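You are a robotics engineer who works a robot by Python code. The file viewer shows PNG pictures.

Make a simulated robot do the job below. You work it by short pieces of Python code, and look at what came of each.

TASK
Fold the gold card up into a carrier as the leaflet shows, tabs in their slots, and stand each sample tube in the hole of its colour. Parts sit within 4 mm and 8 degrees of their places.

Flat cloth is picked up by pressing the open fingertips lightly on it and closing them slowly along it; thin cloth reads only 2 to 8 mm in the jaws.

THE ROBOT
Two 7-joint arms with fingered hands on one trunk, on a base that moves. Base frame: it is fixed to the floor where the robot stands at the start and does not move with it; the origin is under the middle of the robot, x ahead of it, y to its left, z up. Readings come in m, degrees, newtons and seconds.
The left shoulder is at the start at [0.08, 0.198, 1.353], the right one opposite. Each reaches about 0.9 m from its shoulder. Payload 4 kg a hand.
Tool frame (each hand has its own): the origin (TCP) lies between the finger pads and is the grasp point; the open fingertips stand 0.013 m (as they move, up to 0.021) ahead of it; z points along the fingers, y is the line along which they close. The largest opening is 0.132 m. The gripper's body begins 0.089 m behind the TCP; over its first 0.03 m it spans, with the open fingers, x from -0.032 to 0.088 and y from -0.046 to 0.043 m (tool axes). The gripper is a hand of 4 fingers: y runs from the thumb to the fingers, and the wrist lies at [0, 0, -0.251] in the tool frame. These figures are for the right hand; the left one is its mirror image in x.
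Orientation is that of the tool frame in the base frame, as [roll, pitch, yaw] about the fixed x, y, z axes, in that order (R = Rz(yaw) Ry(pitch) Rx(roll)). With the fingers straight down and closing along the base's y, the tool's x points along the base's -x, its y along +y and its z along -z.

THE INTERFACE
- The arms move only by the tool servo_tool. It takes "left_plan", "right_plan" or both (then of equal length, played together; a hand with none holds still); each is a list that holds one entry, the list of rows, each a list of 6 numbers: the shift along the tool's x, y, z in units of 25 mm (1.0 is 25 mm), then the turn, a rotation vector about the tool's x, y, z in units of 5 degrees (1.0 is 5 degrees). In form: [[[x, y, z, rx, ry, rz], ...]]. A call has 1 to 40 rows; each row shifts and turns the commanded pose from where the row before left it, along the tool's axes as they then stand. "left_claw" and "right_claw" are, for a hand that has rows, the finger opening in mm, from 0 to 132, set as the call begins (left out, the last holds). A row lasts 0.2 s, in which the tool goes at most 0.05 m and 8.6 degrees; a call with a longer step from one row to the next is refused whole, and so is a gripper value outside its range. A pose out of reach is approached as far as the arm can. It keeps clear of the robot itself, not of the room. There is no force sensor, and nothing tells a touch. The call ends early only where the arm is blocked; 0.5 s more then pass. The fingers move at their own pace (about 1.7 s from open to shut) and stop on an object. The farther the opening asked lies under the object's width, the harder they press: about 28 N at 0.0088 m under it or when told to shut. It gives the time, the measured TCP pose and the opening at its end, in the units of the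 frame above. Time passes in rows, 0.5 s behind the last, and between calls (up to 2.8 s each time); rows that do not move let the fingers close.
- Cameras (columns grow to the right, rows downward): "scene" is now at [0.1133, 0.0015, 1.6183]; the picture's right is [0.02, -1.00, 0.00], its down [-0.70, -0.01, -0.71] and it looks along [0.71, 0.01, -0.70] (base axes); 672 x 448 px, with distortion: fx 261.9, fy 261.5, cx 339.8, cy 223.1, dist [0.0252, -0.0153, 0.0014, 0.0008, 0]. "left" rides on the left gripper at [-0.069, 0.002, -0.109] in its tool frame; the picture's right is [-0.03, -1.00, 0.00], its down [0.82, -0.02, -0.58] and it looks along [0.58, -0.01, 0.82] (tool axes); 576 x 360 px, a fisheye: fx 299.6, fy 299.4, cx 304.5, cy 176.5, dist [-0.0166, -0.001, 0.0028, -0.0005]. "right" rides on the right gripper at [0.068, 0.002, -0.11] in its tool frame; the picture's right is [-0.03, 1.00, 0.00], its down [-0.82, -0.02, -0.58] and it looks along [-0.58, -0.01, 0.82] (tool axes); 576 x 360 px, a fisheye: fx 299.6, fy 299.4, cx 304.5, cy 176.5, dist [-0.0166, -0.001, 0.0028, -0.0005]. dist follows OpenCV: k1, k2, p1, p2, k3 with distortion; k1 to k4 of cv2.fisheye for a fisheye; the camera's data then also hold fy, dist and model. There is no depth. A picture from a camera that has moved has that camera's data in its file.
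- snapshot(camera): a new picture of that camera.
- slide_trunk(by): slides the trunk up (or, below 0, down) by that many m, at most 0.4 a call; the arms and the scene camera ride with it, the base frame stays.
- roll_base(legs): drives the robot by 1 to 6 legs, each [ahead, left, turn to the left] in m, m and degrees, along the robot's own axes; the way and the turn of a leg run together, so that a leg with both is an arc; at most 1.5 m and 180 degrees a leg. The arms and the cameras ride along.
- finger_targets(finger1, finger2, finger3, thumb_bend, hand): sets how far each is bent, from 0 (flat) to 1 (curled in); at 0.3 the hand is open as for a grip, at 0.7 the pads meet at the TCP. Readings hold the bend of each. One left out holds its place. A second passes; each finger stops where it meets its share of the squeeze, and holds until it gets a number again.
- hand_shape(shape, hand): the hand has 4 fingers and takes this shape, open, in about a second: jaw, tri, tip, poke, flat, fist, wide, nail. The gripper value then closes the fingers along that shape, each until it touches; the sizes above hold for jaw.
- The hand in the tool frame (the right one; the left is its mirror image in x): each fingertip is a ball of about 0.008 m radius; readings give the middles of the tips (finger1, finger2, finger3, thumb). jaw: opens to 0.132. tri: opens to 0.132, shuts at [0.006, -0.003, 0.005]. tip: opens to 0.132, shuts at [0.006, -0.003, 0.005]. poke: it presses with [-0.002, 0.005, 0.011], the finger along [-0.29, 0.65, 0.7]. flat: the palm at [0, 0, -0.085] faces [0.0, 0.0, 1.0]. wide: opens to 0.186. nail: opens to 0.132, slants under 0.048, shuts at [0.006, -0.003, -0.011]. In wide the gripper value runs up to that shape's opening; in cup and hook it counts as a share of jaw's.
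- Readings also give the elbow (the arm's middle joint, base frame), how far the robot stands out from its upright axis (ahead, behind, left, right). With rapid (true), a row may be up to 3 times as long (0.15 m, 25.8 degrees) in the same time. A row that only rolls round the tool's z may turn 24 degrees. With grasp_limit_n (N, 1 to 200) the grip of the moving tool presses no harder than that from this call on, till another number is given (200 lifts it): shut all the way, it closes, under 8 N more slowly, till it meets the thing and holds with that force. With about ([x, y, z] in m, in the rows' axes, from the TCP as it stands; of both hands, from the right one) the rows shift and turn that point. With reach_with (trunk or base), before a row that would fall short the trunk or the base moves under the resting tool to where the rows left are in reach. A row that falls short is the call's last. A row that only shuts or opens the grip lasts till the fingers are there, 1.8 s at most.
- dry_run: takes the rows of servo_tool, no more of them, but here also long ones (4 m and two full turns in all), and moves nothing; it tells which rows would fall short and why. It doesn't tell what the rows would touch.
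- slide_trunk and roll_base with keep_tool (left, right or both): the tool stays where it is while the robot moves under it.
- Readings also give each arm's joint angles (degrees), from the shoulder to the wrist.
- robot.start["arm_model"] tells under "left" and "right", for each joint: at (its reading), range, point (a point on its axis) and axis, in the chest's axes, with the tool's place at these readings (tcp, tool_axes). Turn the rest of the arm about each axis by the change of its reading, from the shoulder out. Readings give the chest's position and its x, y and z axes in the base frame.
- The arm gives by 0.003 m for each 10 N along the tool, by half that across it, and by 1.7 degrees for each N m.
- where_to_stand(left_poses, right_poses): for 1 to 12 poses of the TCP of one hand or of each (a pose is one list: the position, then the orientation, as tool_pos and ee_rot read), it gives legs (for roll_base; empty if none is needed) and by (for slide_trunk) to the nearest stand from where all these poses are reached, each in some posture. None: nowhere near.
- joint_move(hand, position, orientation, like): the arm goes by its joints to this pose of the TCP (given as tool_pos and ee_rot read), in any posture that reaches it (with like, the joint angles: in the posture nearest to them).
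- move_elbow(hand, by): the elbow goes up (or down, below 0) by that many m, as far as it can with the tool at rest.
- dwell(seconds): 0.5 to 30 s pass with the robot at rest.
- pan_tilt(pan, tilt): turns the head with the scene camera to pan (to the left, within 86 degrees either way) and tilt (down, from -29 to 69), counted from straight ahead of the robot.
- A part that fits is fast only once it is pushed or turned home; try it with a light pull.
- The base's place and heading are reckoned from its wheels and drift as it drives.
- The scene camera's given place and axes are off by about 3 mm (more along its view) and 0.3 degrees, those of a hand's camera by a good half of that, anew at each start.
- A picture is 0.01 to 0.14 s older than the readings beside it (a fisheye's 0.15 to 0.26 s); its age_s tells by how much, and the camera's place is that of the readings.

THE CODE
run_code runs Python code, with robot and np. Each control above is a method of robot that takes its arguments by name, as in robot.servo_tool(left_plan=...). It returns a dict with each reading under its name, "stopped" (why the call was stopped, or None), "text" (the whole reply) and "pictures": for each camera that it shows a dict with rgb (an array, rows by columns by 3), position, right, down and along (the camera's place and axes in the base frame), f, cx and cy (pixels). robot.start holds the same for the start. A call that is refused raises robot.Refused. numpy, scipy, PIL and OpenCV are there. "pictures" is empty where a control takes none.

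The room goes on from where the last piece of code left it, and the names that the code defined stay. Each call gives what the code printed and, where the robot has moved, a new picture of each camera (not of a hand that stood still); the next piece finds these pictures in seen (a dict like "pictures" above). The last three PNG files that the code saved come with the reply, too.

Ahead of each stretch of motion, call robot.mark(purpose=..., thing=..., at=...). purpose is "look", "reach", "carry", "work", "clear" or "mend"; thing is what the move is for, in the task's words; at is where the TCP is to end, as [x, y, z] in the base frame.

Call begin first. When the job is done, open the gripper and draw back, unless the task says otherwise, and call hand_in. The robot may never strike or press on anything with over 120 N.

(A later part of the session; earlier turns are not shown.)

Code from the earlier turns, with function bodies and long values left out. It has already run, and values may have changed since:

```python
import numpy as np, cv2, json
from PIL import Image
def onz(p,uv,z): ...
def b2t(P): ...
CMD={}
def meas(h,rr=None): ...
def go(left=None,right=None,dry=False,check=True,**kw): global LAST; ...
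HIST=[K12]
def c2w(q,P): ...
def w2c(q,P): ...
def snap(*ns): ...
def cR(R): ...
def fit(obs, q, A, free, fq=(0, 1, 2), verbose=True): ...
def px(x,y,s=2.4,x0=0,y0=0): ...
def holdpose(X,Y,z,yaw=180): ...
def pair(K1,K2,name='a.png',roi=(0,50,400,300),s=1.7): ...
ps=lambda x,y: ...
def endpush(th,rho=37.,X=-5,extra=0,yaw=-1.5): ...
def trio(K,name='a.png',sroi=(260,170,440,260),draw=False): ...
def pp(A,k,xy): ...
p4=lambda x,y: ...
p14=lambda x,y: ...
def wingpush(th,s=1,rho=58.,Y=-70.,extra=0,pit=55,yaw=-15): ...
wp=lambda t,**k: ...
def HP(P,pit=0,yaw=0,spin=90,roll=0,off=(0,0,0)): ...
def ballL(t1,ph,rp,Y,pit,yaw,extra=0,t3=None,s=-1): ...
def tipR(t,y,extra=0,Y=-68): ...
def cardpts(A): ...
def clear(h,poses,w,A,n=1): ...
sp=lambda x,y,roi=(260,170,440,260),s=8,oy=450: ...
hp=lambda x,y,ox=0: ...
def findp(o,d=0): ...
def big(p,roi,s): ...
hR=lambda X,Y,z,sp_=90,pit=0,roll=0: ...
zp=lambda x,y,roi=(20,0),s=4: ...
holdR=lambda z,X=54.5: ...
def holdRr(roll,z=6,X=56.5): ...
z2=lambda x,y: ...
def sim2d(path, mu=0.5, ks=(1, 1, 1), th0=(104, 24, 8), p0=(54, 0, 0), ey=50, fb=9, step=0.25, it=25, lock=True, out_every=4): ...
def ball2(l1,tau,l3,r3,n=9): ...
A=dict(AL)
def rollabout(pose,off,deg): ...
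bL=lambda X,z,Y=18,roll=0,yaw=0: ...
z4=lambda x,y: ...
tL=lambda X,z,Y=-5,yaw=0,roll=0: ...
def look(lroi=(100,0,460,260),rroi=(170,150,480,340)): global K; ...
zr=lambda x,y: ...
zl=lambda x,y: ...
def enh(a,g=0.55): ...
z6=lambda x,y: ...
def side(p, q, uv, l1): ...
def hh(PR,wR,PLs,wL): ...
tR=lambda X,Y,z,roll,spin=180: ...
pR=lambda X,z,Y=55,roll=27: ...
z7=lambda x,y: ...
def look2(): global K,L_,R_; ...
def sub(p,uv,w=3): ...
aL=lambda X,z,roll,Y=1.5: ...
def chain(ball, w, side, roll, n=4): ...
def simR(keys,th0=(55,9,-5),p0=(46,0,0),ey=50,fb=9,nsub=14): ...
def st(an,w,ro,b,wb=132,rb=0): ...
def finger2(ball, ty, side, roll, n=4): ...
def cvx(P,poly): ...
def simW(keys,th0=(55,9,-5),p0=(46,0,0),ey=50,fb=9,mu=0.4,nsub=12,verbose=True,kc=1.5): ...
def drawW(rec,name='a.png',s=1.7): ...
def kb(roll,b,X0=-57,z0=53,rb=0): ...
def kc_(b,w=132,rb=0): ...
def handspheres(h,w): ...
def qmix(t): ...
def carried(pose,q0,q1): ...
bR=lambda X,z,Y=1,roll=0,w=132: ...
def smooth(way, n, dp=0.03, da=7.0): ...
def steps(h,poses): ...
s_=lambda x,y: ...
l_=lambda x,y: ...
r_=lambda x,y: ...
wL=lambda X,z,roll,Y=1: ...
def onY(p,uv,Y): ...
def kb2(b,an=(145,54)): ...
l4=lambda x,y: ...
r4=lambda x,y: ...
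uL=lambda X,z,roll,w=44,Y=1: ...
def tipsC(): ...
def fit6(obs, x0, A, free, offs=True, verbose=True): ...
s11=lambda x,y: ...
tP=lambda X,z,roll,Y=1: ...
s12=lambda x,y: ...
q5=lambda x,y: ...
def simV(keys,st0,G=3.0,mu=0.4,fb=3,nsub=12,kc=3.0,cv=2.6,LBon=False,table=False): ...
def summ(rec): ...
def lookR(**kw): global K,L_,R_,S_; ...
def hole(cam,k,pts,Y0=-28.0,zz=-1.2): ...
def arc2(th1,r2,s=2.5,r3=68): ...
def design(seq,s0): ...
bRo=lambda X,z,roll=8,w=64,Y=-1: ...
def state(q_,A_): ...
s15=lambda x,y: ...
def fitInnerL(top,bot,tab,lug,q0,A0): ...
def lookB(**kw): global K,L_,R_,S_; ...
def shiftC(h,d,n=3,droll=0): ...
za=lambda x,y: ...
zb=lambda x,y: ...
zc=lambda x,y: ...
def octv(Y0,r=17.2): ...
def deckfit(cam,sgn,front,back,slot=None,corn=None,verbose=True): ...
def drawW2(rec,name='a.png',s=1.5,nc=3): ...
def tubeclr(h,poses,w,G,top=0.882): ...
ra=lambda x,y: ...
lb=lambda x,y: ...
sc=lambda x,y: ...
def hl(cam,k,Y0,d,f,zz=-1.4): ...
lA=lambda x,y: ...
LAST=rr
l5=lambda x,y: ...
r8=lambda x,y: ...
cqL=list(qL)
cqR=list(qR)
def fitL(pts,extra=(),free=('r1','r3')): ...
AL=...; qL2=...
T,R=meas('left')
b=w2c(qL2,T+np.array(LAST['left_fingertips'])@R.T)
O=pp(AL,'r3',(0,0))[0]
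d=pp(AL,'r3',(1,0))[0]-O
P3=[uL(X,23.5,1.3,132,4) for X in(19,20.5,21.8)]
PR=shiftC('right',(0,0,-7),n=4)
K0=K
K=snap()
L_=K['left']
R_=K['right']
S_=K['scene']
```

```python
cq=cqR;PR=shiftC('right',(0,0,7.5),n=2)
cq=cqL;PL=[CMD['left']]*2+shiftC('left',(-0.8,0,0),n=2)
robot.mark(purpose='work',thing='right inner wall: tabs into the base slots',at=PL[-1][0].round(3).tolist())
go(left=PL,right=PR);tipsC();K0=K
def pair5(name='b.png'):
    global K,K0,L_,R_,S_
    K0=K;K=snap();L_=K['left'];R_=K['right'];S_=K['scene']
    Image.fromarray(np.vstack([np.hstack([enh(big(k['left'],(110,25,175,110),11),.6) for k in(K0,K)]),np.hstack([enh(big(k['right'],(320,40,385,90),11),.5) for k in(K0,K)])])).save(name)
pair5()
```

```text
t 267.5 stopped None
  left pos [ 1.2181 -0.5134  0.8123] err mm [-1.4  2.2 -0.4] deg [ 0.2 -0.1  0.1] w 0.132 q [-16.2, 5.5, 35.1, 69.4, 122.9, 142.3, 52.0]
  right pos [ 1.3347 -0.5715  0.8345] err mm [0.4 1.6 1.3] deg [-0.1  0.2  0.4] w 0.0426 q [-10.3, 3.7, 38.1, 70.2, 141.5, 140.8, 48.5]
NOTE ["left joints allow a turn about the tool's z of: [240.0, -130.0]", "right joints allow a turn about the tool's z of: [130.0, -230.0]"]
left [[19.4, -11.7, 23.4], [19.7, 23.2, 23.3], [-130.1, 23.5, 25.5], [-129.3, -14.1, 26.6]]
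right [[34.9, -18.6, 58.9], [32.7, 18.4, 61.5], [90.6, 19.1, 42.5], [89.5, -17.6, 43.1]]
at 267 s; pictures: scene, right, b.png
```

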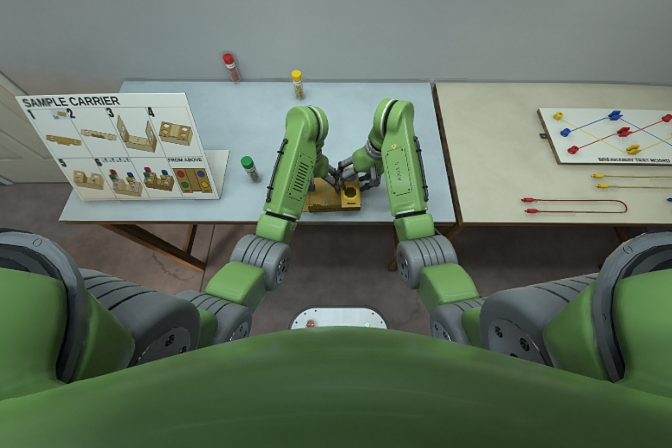

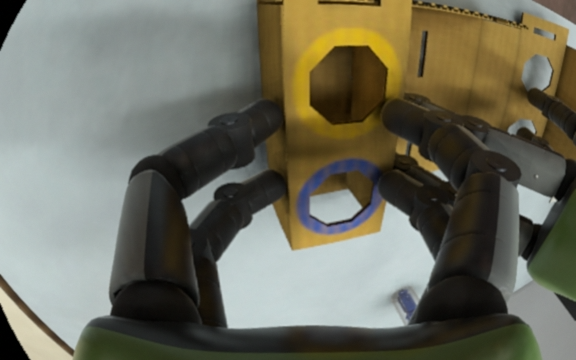

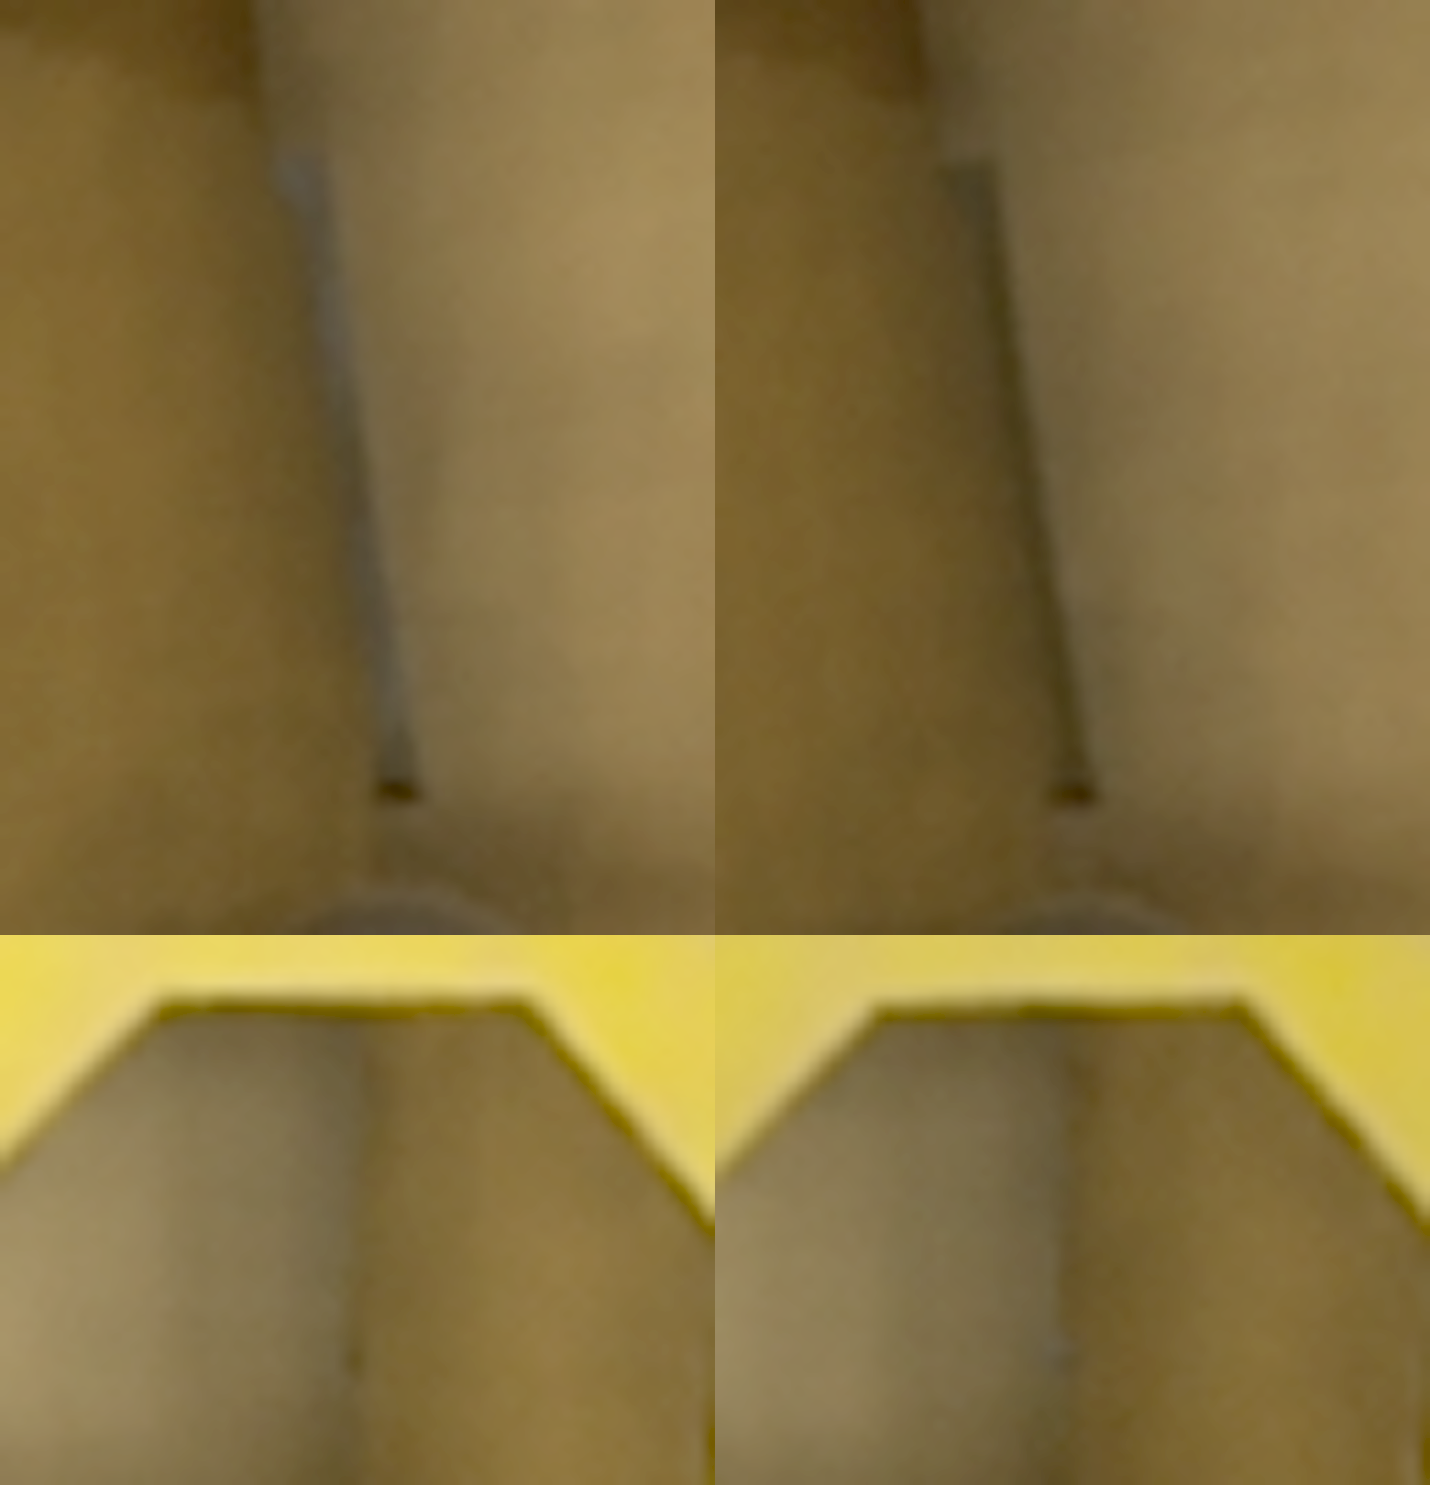

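```python
for i in range(70,len(HIST)):
    k=HIST[i]
    print(i,[ (n,b2t(np.array(k[n]['position'])).round(3).tolist()) for n in('left','right') if n in k])
```

```text
70 [('left', [0.807, 0.024, 0.907]), ('right', [0.936, 0.028, 0.917])]
71 [('left', [0.808, 0.024, 0.906]), ('right', [0.936, 0.028, 0.914])]
72 [('left', [0.808, 0.023, 0.907]), ('right', [0.934, 0.027, 0.913])]
73 [('left', [0.808, 0.023, 0.907]), ('right', [0.936, 0.028, 0.913])]
74 [('left', [0.806, 0.023, 0.908]), ('right', [0.933, 0.029, 0.911])]
75 [('left', [0.807, 0.023, 0.907]), ('right', [0.935, 0.028, 0.909])]
76 [('left', [0.81, 0.023, 0.906]), ('right', [0.974, 0.033, 0.938])]
77 [('left', [0.815, 0.021, 0.911]), ('right', [0.975, 0.032, 0.939])]
78 [('left', [0.725, 0.001, 0.943]), ('right', [0.975, 0.033, 0.938])]
79 [('left', [0.649, -0.006, 0.929]), ('right', [0.973, 0.032, 0.936])]
80 [('left', [0.712, -0.004, 0.967]), ('right', [0.973, 0.032, 0.932])]
81 [('left', [0.681, -0.005, 0.972]), ('right', [0.972, 0.032, 0.932])]
82 [('left', [0.805, 0.094, 0.967]), ('right', [0.974, 0.033, 0.931])]
83 [('left', [0.795, 0.097, 0.953]), ('right', [0.97, 0.033, 0.931])]
84 [('left', [0.795, 0.097, 0.953]), ('right', [0.94, 0.031, 0.94])]
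85 [('left', [0.795, 0.097, 0.953]), ('right', [0.947, 0.029, 0.939])]
86 [('left', [0.773, 0.088, 0.924]), ('right', [0.947, 0.029, 0.939])]
87 [('left', [0.787, 0.089, 0.92]), ('right', [0.947, 0.029, 0.939])]
88 [('left', [0.796, 0.089, 0.924]), ('right', [0.947, 0.03, 0.941])]
89 [('left', [0.791, 0.029, 0.921]), ('right', [0.945, 0.03, 0.942])]
90 [('left', [0.794, 0.028, 0.92]), ('right', [0.946, 0.03, 0.942])]
91 [('left', [0.796, 0.027, 0.919]), ('right', [0.948, 0.032, 0.938])]
92 [('left', [0.793, 0.027, 0.919]), ('right', [0.949, 0.031, 0.942])]
at 267 s; pictures: none, as the robot has not moved
```

```python
Image.fromarray(np.vstack([np.hstack([enh(big(HIST[i]['right'],(250,0,450,260),3),.6) for i in (76,91,92)]),np.hstack([enh(big(HIST[i]['left'],(0,0,200,200),3),.6) for i in (76,91,92)])])).save('a.png')
Image.fromarray(np.hstack([enh(big(HIST[i]['right'],(290,0,440,140),6),.6) for i in (76,91)])).save('b.png')
Image.fromarray(np.hstack([enh(big(HIST[i]['right'],(280,140,420,260),6),.6) for i in (76,91)])).save('c.png')
```

```text
at 267 s; pictures: a.png, b.png, c.png
```

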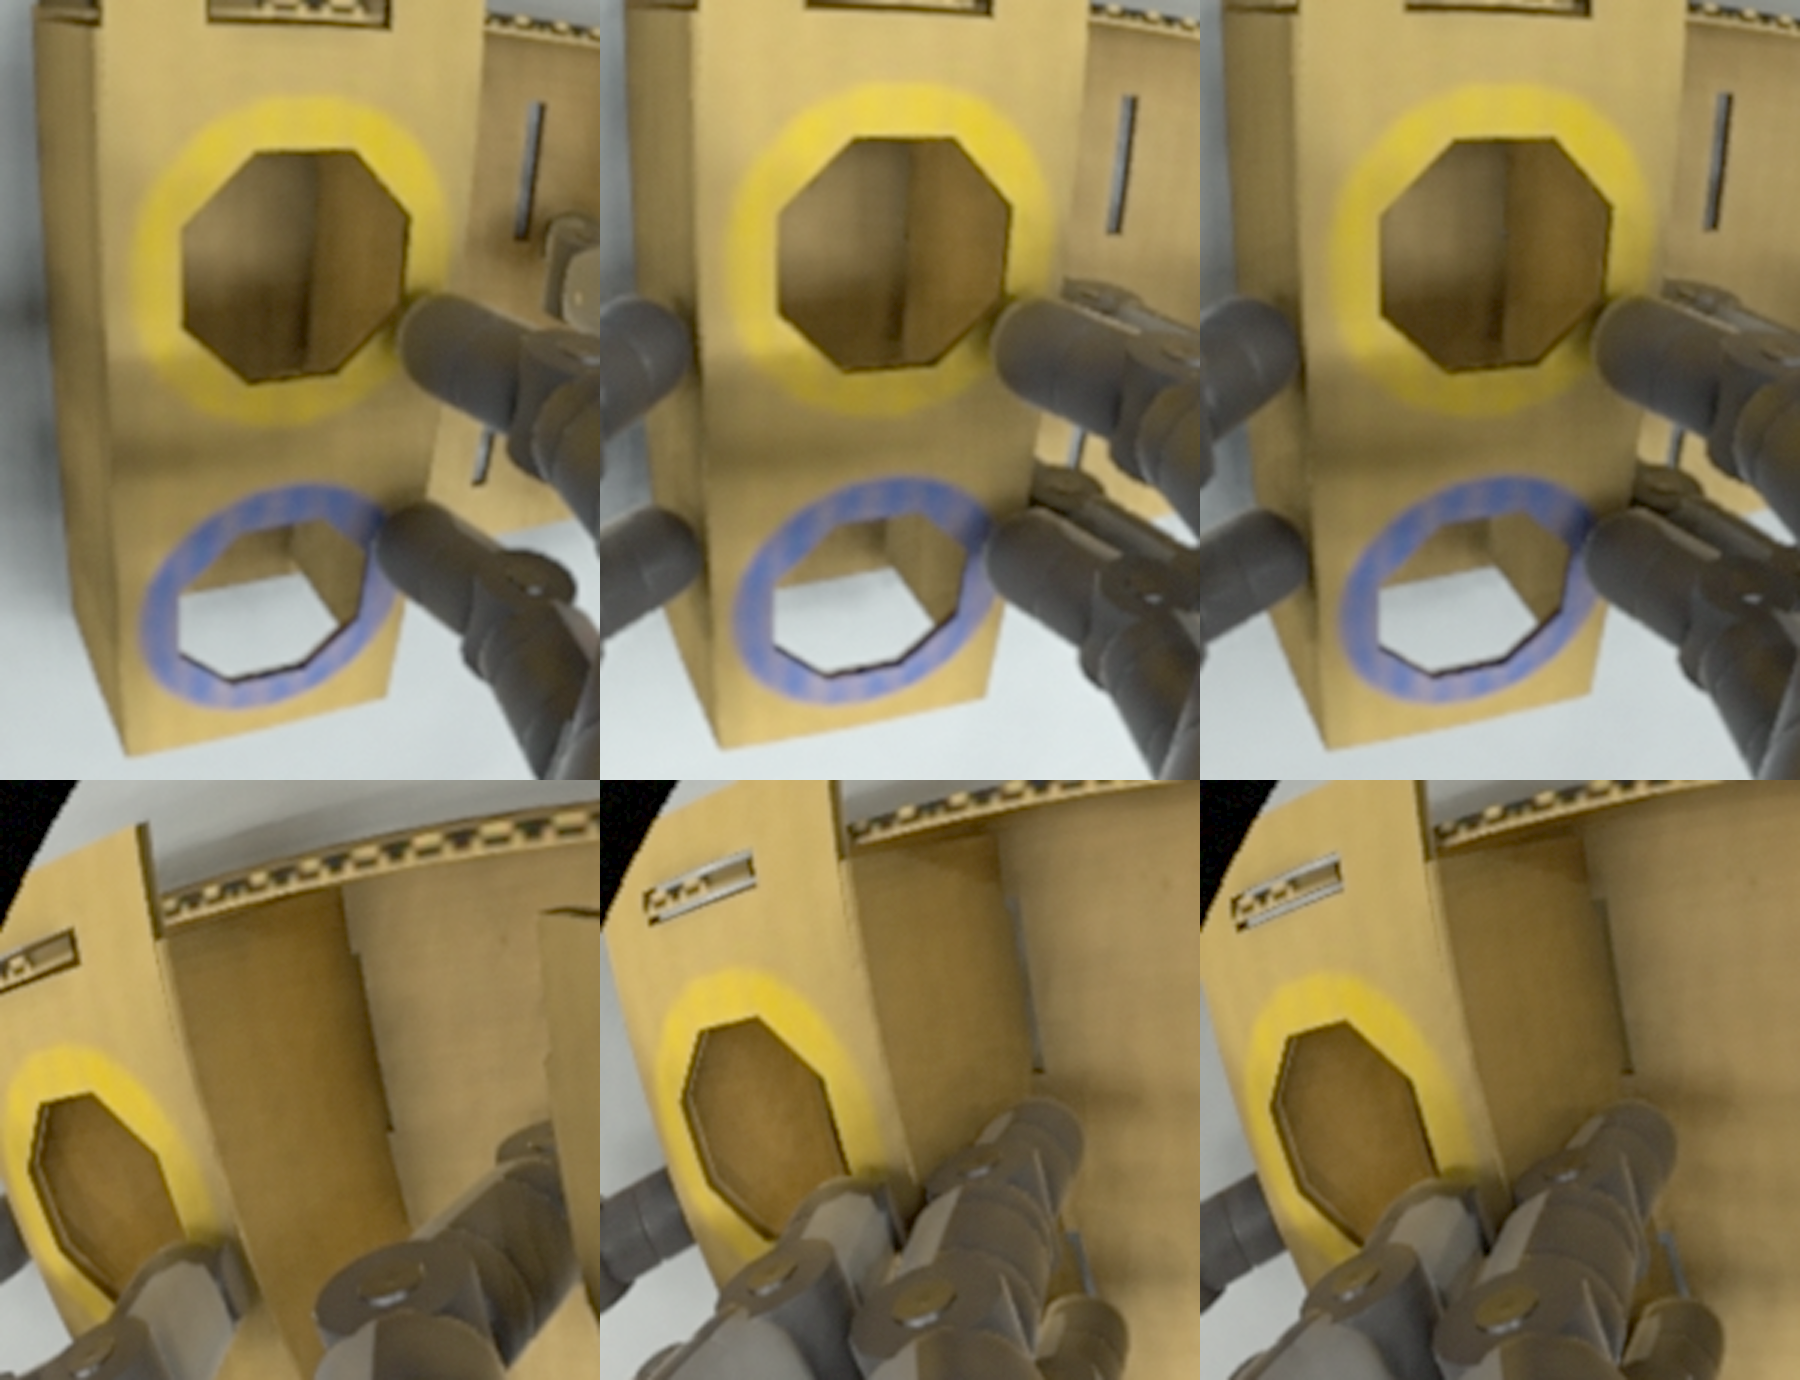

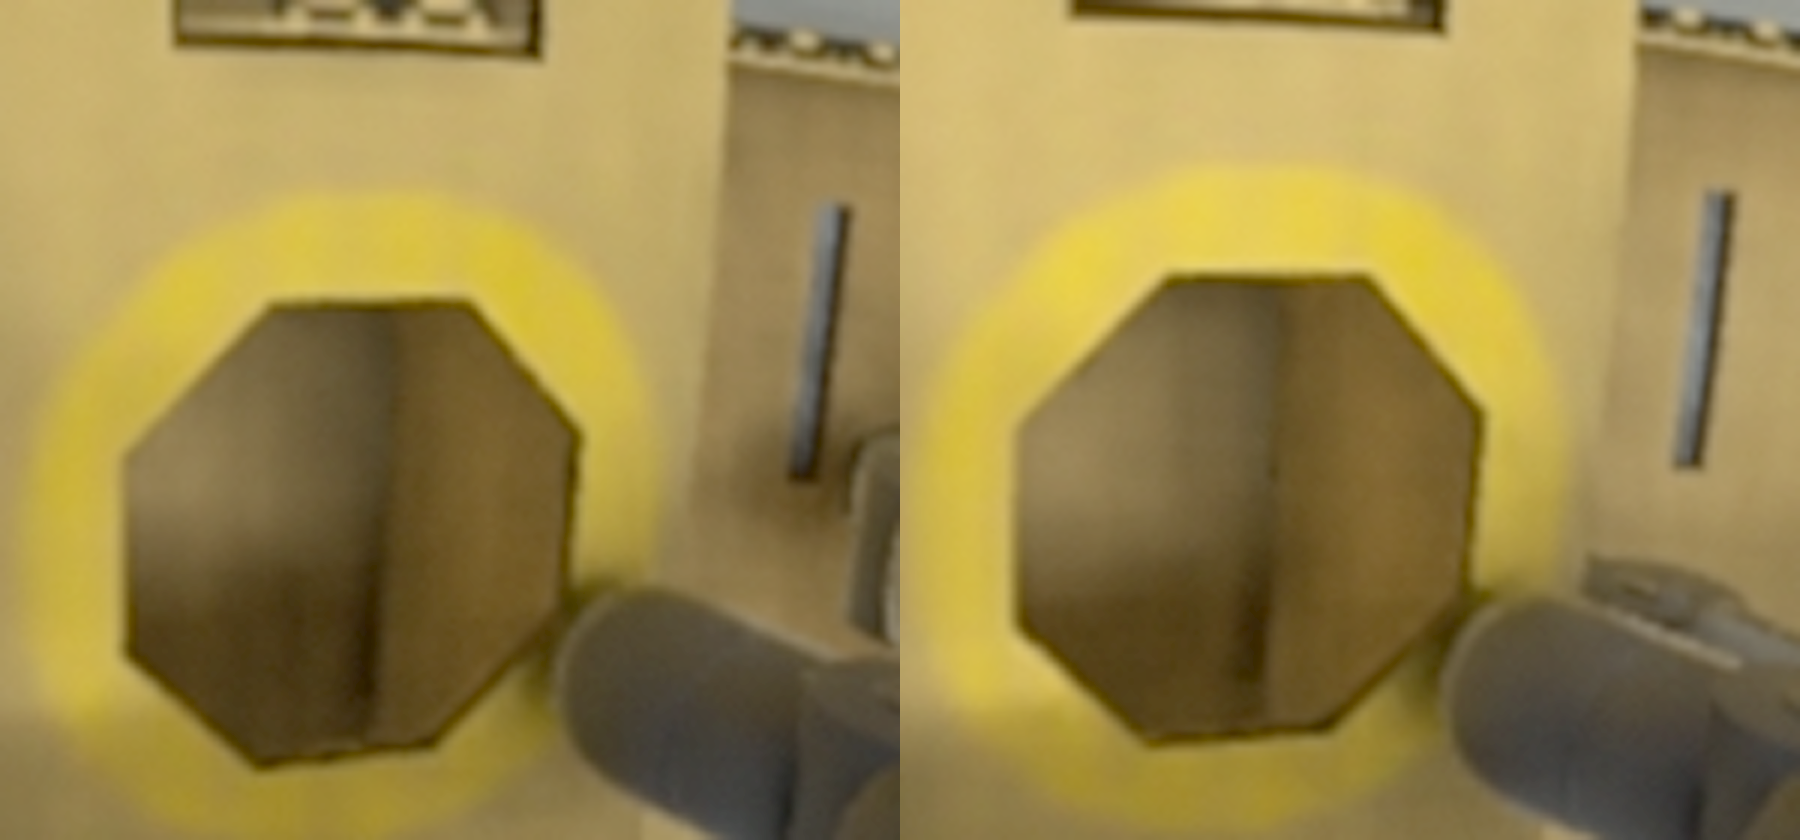

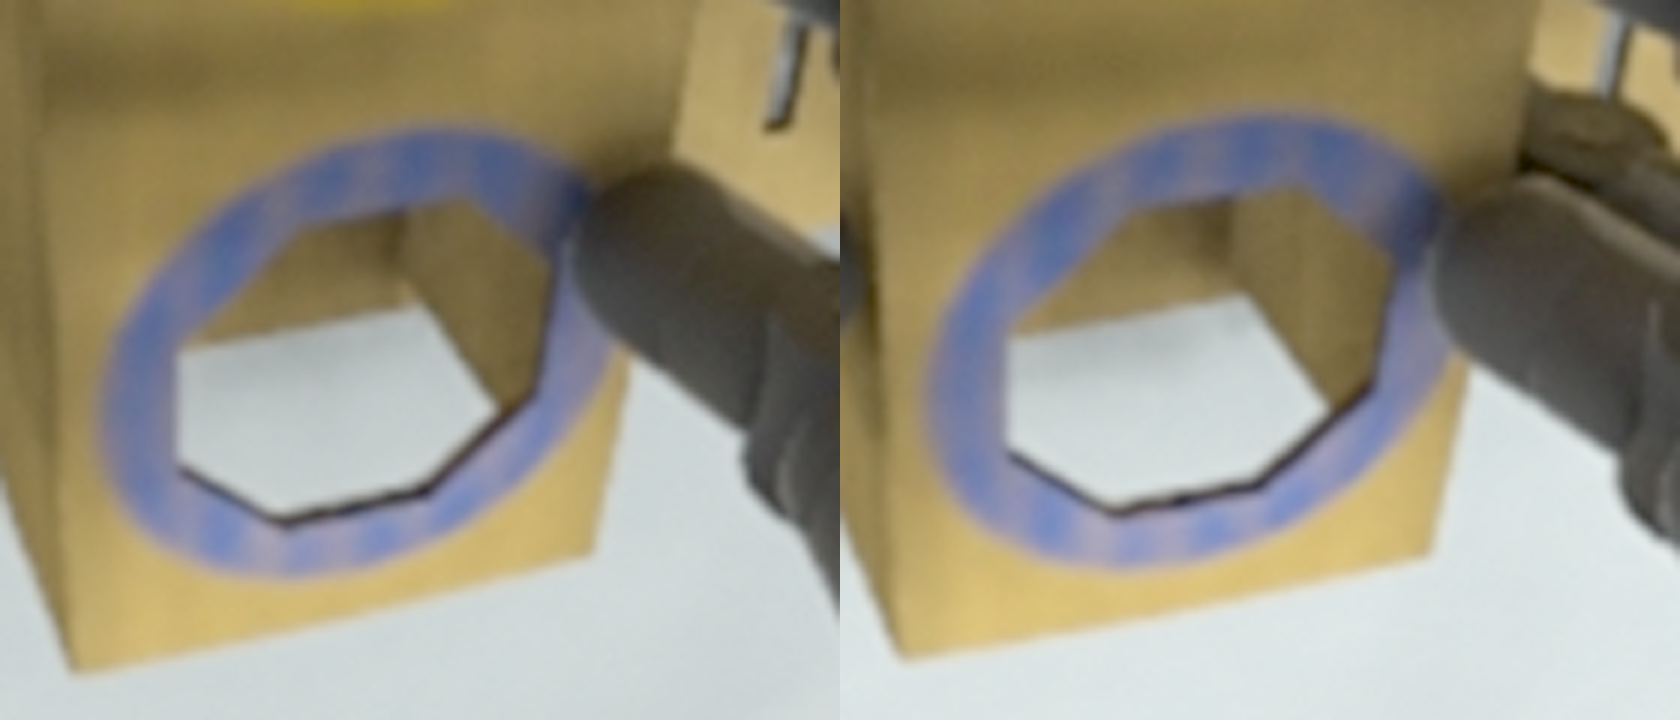

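```python
cq=cqR;T,R=CMD['right'];sh=lambda P,d:(c2w(cq,w2c(cq,P[0])+np.array(d,float))[0],P[1])
PR=[sh((T,R),(0,0,z)) for z in(-1.5,-3,-3,-3,-4.5,-6,-7.5)]
cq=cqL;PL=[sh(CMD['left'],(x,0,0)) for x in(0,0,-1.5,-3,-3,-3,-3)]
robot.mark(purpose='work',thing='right deck: press the tabs home',at=PR[-1][0].round(3).tolist())
go(left=PL,right=PR);tipsC();pair5()
Image.fromarray(np.vstack([np.hstack([enh(big(HIST[i]['right'],(250,0,450,260),3),.6) for i in (76,91,-1)]),np.hstack([enh(big(HIST[i]['left'],(0,0,200,200),3),.6) for i in (76,91,-1)])])).save('a.png')
```

```text
t 269.4 stopped None
  left pos [ 1.2159 -0.5135  0.8116] err mm [-0.8  0.8 -1.1] deg [ 0.2 -0.1  0.2] w 0.1327 q [-15.9, 5.4, 35.1, 69.5, 123.0, 142.2, 51.9]
  right pos [ 1.3347 -0.5711  0.83  ] err mm [0.4 2.  4.3] deg [0.2 0.9 0.5] w 0.0437 q [-10.0, 4.2, 37.0, 70.1, 143.1, 139.5, 49.1]
NOTE ["left joints allow a turn about the tool's z of: [240.0, -130.0]", "right joints allow a turn about the tool's z of: [120.0, -230.0]"]
left [[17.5, -12.6, 22.7], [17.4, 22.4, 21.4], [-132.1, 22.4, 24.8], [-131.2, -15.2, 25.9]]
right [[34.6, -18.1, 55.9], [32.6, 18.7, 57.5], [90.2, 19.4, 37.0], [91.1, -16.4, 36.9]]
at 269 s; pictures: scene, right, b.png, a.png
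```

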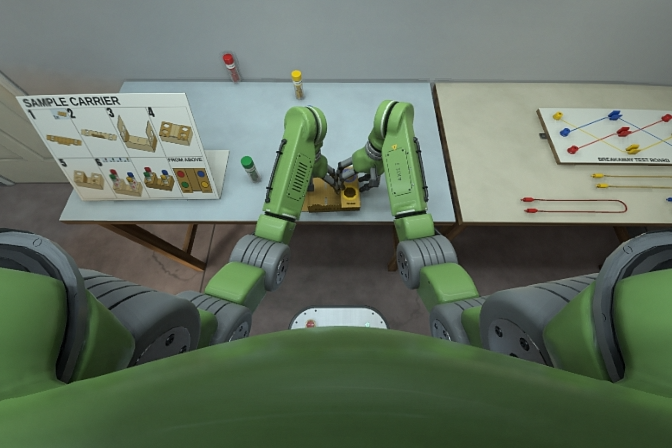

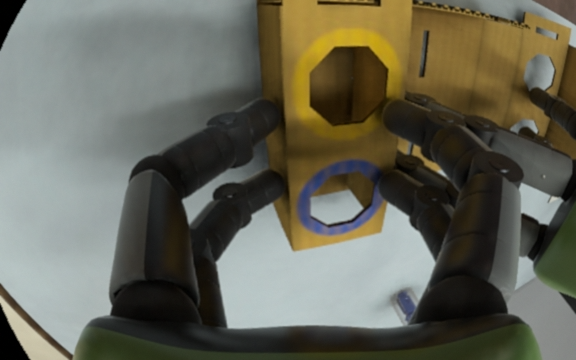

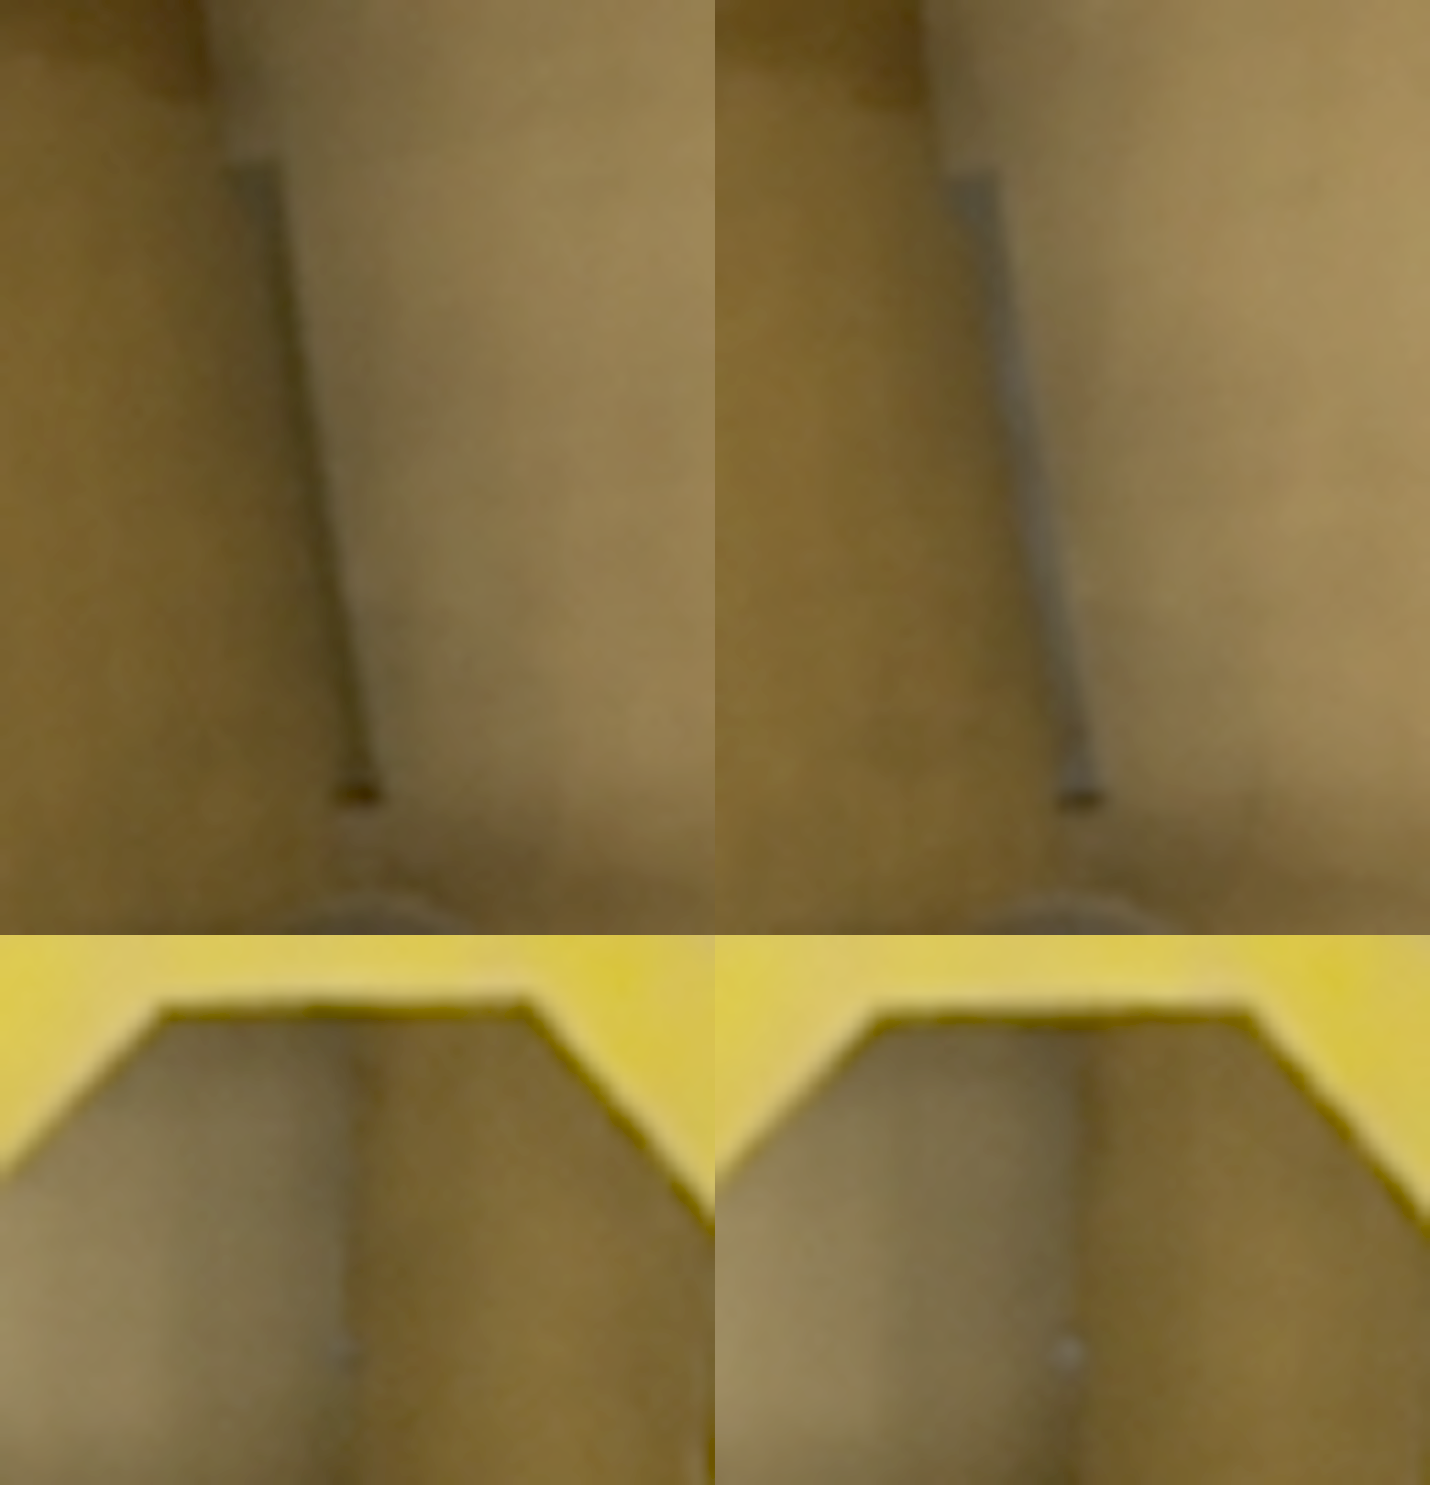

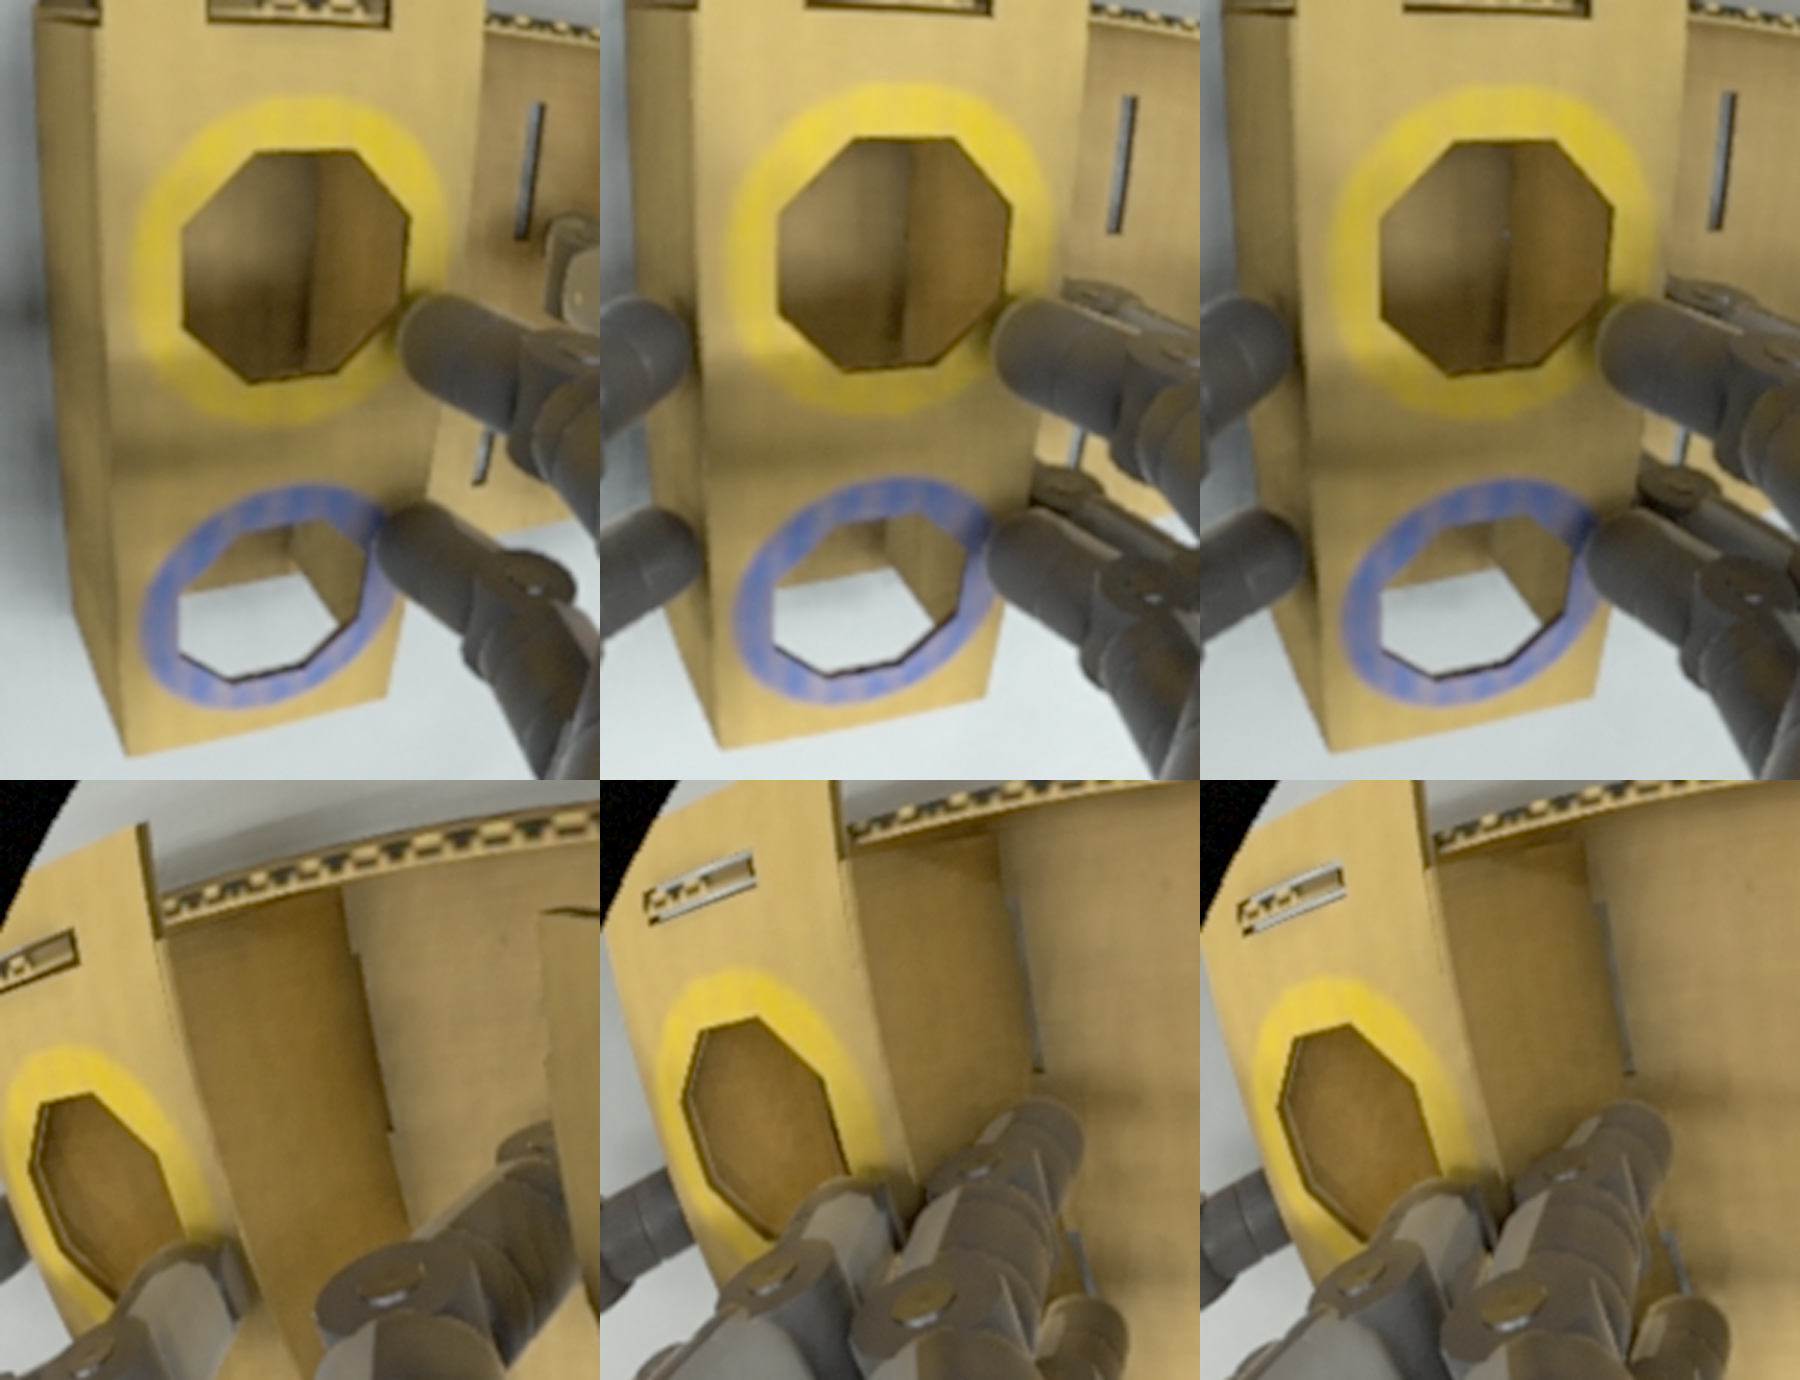

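```python
stC=((8,11,57),np.array((8,11,57))/0.87,(104,95,141))
seq=[(8,11,57),(20,22,68),(32,33,72),(45,43,72),(58,50,70),(70,54,68),(80,57,68),(86,62,68),(88,68,68),(89,74,68),(89.5,80,70),(90,85,72)]
for s0 in (36,30):
    pth=[np.array((200,60))]+design(seq,s0);print(np.round(pth,0).tolist())
    for mu in (0.5,1.2):
        print('s0',s0,'mu',mu);stX,rec=simV([kc_(b,64,10) for b in pth],stC,mu=mu,nsub=8,LBon=True);summ(rec)
drawW2(rec,nc=3)
```

```text
[[200.0, 60.0], [189.0, 56.0], [157.0, 83.0], [124.0, 97.0], [92.0, 101.0], [65.0, 99.0], [43.0, 92.0], [28.0, 82.0], [18.0, 72.0], [14.0, 64.0], [12.0, 57.0], [12.0, 50.0], [12.0, 45.0]]
s0 36 mu 0.5
  b [189.  56.] th [ 8. 12. 60.] hinge [171.  25.] tip [178.  71.] [(3, 2, 46, 0.5)]
  b [157.  83.] th [21. 24. 64.] hinge [157.  53.] tip [142.  97.] [(0, 2, 28, 0.8)]
  b [124.  97.] th [32. 35. 68.] hinge [135.  73.] tip [102. 106.] [(0, 2, 24, 1.3)]
  b [ 92. 101.] th [45. 45. 68.] hinge [108.  85.] tip [ 65. 102.] [(0, 2, 20, 1.4)]
  b [65. 99.] th [50. 55. 68.] hinge [92. 86.] tip [46. 92.] [(0, 2, 29, 1.2)]
  b [43. 92.] th [49. 60. 72.] hinge [88. 84.] tip [41. 82.] [(0, 2, 43, 1.1)]
  b [28. 82.] th [51. 51. 60.] hinge [93. 87.] tip [ 49. 101.] [(13, 1, 32, 2.0)]
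  b [18. 72.] th [66. 48. 58.] hinge [74. 90.] tip [27. 96.] [(4, 2, 46, 0.3), (13, 1, 15, 4.1)]
  b [14. 64.] th [78. 30. 78.] hinge [70. 94.] tip [23. 89.] [(4, 2, 46, 0.7), (5, 2, 46, 2.1), (13, 1, 4, 8.2)]
  b [12. 57.] th [83. 24. 88.] hinge [66. 95.] tip [21. 82.] [(4, 2, 46, 0.2), (5, 2, 46, 2.6), (13, 1, 0, 5.7)]
  b [12. 50.] th [83. 28. 93.] hinge [63. 94.] tip [21. 76.] [(5, 2, 46, 2.7), (13, 0, 37, 5.0)]
  b [12. 45.] th [82. 33. 95.] hinge [61. 93.] tip [21. 70.] [(5, 2, 46, 2.7), (13, 0, 32, 5.4)]
s0 36 mu 1.2
  b [189.  56.] th [ 7. 12. 62.] hinge [172.  23.] tip [179.  69.] [(2, 2, 46, 0.1), (3, 2, 46, 0.5)]
  b [157.  83.] th [19. 24. 66.] hinge [158.  51.] tip [143.  95.] [(0, 2, 30, 0.9)]
  b [124.  97.] th [31. 35. 69.] hinge [137.  72.] tip [104. 104.] [(0, 2, 26, 1.3)]
  b [ 92. 101.] th [44. 45. 70.] hinge [110.  85.] tip [ 67. 102.] [(0, 2, 22, 1.4)]
  b [65. 99.] th [58. 51. 69.] hinge [84. 88.] tip [38. 91.] [(0, 2, 19, 1.2)]
  b [43. 92.] th [70. 54. 68.] hinge [62. 86.] tip [17. 77.] [(0, 2, 17, 1.2)]
  b [28. 82.] th [79. 58. 67.] hinge [46. 80.] tip [ 3. 61.] [(0, 2, 16, 1.2)]
  b [18. 72.] th [85. 63. 66.] hinge [36. 73.] tip [-3. 47.] [(0, 2, 14, 1.1)]
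  b [14. 64.] th [86. 69. 65.] hinge [31. 67.] tip [-4. 36.] [(0, 2, 14, 1.1)]
  b [12. 57.] th [87. 75. 65.] hinge [29. 61.] tip [-3. 27.] [(0, 2, 14, 1.1)]
  b [12. 50.] th [87. 81. 65.] hinge [27. 56.] tip [-1. 19.] [(0, 2, 13, 1.1)]
  b [12. 45.] th [88. 84. 70.] hinge [26. 52.] tip [ 4. 11.] [(0, 2, 12, 3.4)]
[[200.0, 60.0], [188.0, 51.0], [159.0, 77.0], [129.0, 93.0], [98.0, 99.0], [71.0, 98.0], [49.0, 93.0], [33.0, 85.0], [23.0, 76.0], [19.0, 68.0], [16.0, 62.0], [15.0, 56.0], [14.0, 50.0]]
s0 30 mu 0.5
  b [188.  51.] th [ 9. 14. 60.] hinge [170.  28.] tip [176.  74.] [(4, 2, 46, 0.4)]
  b [159.  77.] th [23. 22. 61.] hinge [156.  55.] tip [143. 100.] [(0, 2, 20, 0.6)]
  b [129.  93.] th [34. 35. 64.] hinge [133.  75.] tip [101. 109.] [(0, 2, 15, 1.4)]
  b [98. 99.] th [47. 45. 65.] hinge [106.  86.] tip [ 63. 105.] [(0, 2, 12, 1.5)]
  b [71. 98.] th [56. 53. 65.] hinge [84. 88.] tip [38. 93.] [(0, 2, 14, 1.5)]
  b [49. 93.] th [56. 59. 68.] hinge [78. 85.] tip [32. 83.] [(0, 2, 28, 1.3)]
  b [33. 85.] th [56. 63. 72.] hinge [76. 84.] tip [30. 75.] [(0, 2, 41, 1.1)]
  b [23. 76.] th [57. 52. 60.] hinge [83. 88.] tip [37. 96.] [(13, 1, 22, 2.7)]
  b [19. 68.] th [68. 43. 65.] hinge [74. 91.] tip [28. 94.] [(4, 2, 46, 1.3), (5, 2, 46, 2.1), (13, 1, 11, 11.9)]
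  b [16. 62.] th [77. 31. 81.] hinge [71. 94.] tip [25. 87.] [(4, 2, 46, 0.6), (5, 2, 46, 2.1), (13, 1, 2, 8.5)]
  b [15. 56.] th [80. 28. 89.] hinge [68. 95.] tip [24. 81.] [(4, 2, 46, 0.1), (5, 2, 46, 2.5), (13, 0, 43, 4.9)]
  b [14. 50.] th [79. 32. 92.] hinge [66. 94.] tip [23. 76.] [(5, 2, 46, 2.6), (13, 0, 38, 4.9)]
s0 30 mu 1.2
  b [188.  51.] th [ 7. 12. 65.] hinge [172.  23.] tip [177.  69.] [(3, 2, 45, 0.2), (4, 2, 46, 0.7)]
  b [159.  77.] th [19. 25. 66.] hinge [158.  51.] tip [143.  95.] [(0, 2, 24, 1.1)]
  b [129.  93.] th [30. 36. 68.] hinge [137.  71.] tip [104. 105.] [(0, 2, 20, 1.5)]
  b [98. 99.] th [44. 45. 68.] hinge [110.  84.] tip [ 67. 102.] [(0, 2, 17, 1.4)]
  b [71. 98.] th [57. 51. 67.] hinge [84. 88.] tip [38. 92.] [(0, 2, 14, 1.4)]
  b [49. 93.] th [69. 55. 66.] hinge [63. 86.] tip [17. 78.] [(0, 2, 12, 1.2)]
  b [33. 85.] th [79. 58. 65.] hinge [46. 80.] tip [ 3. 63.] [(0, 2, 10, 1.2)]
  b [23. 76.] th [85. 63. 64.] hinge [36. 73.] tip [-4. 48.] [(0, 2, 9, 1.3)]
  b [19. 68.] th [86. 69. 64.] hinge [31. 67.] tip [-5. 38.] [(0, 2, 8, 1.2)]
  b [16. 62.] th [87. 75. 63.] hinge [28. 61.] tip [-5. 28.] [(0, 2, 8, 1.1)]
  b [15. 56.] th [87. 81. 63.] hinge [27. 56.] tip [-3. 20.] [(0, 2, 7, 1.2)]
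  b [14. 50.] th [87. 84. 65.] hinge [26. 52.] tip [ 0. 13.] [(0, 2, 8, 3.6)]
at 269 s; pictures: a.png
```

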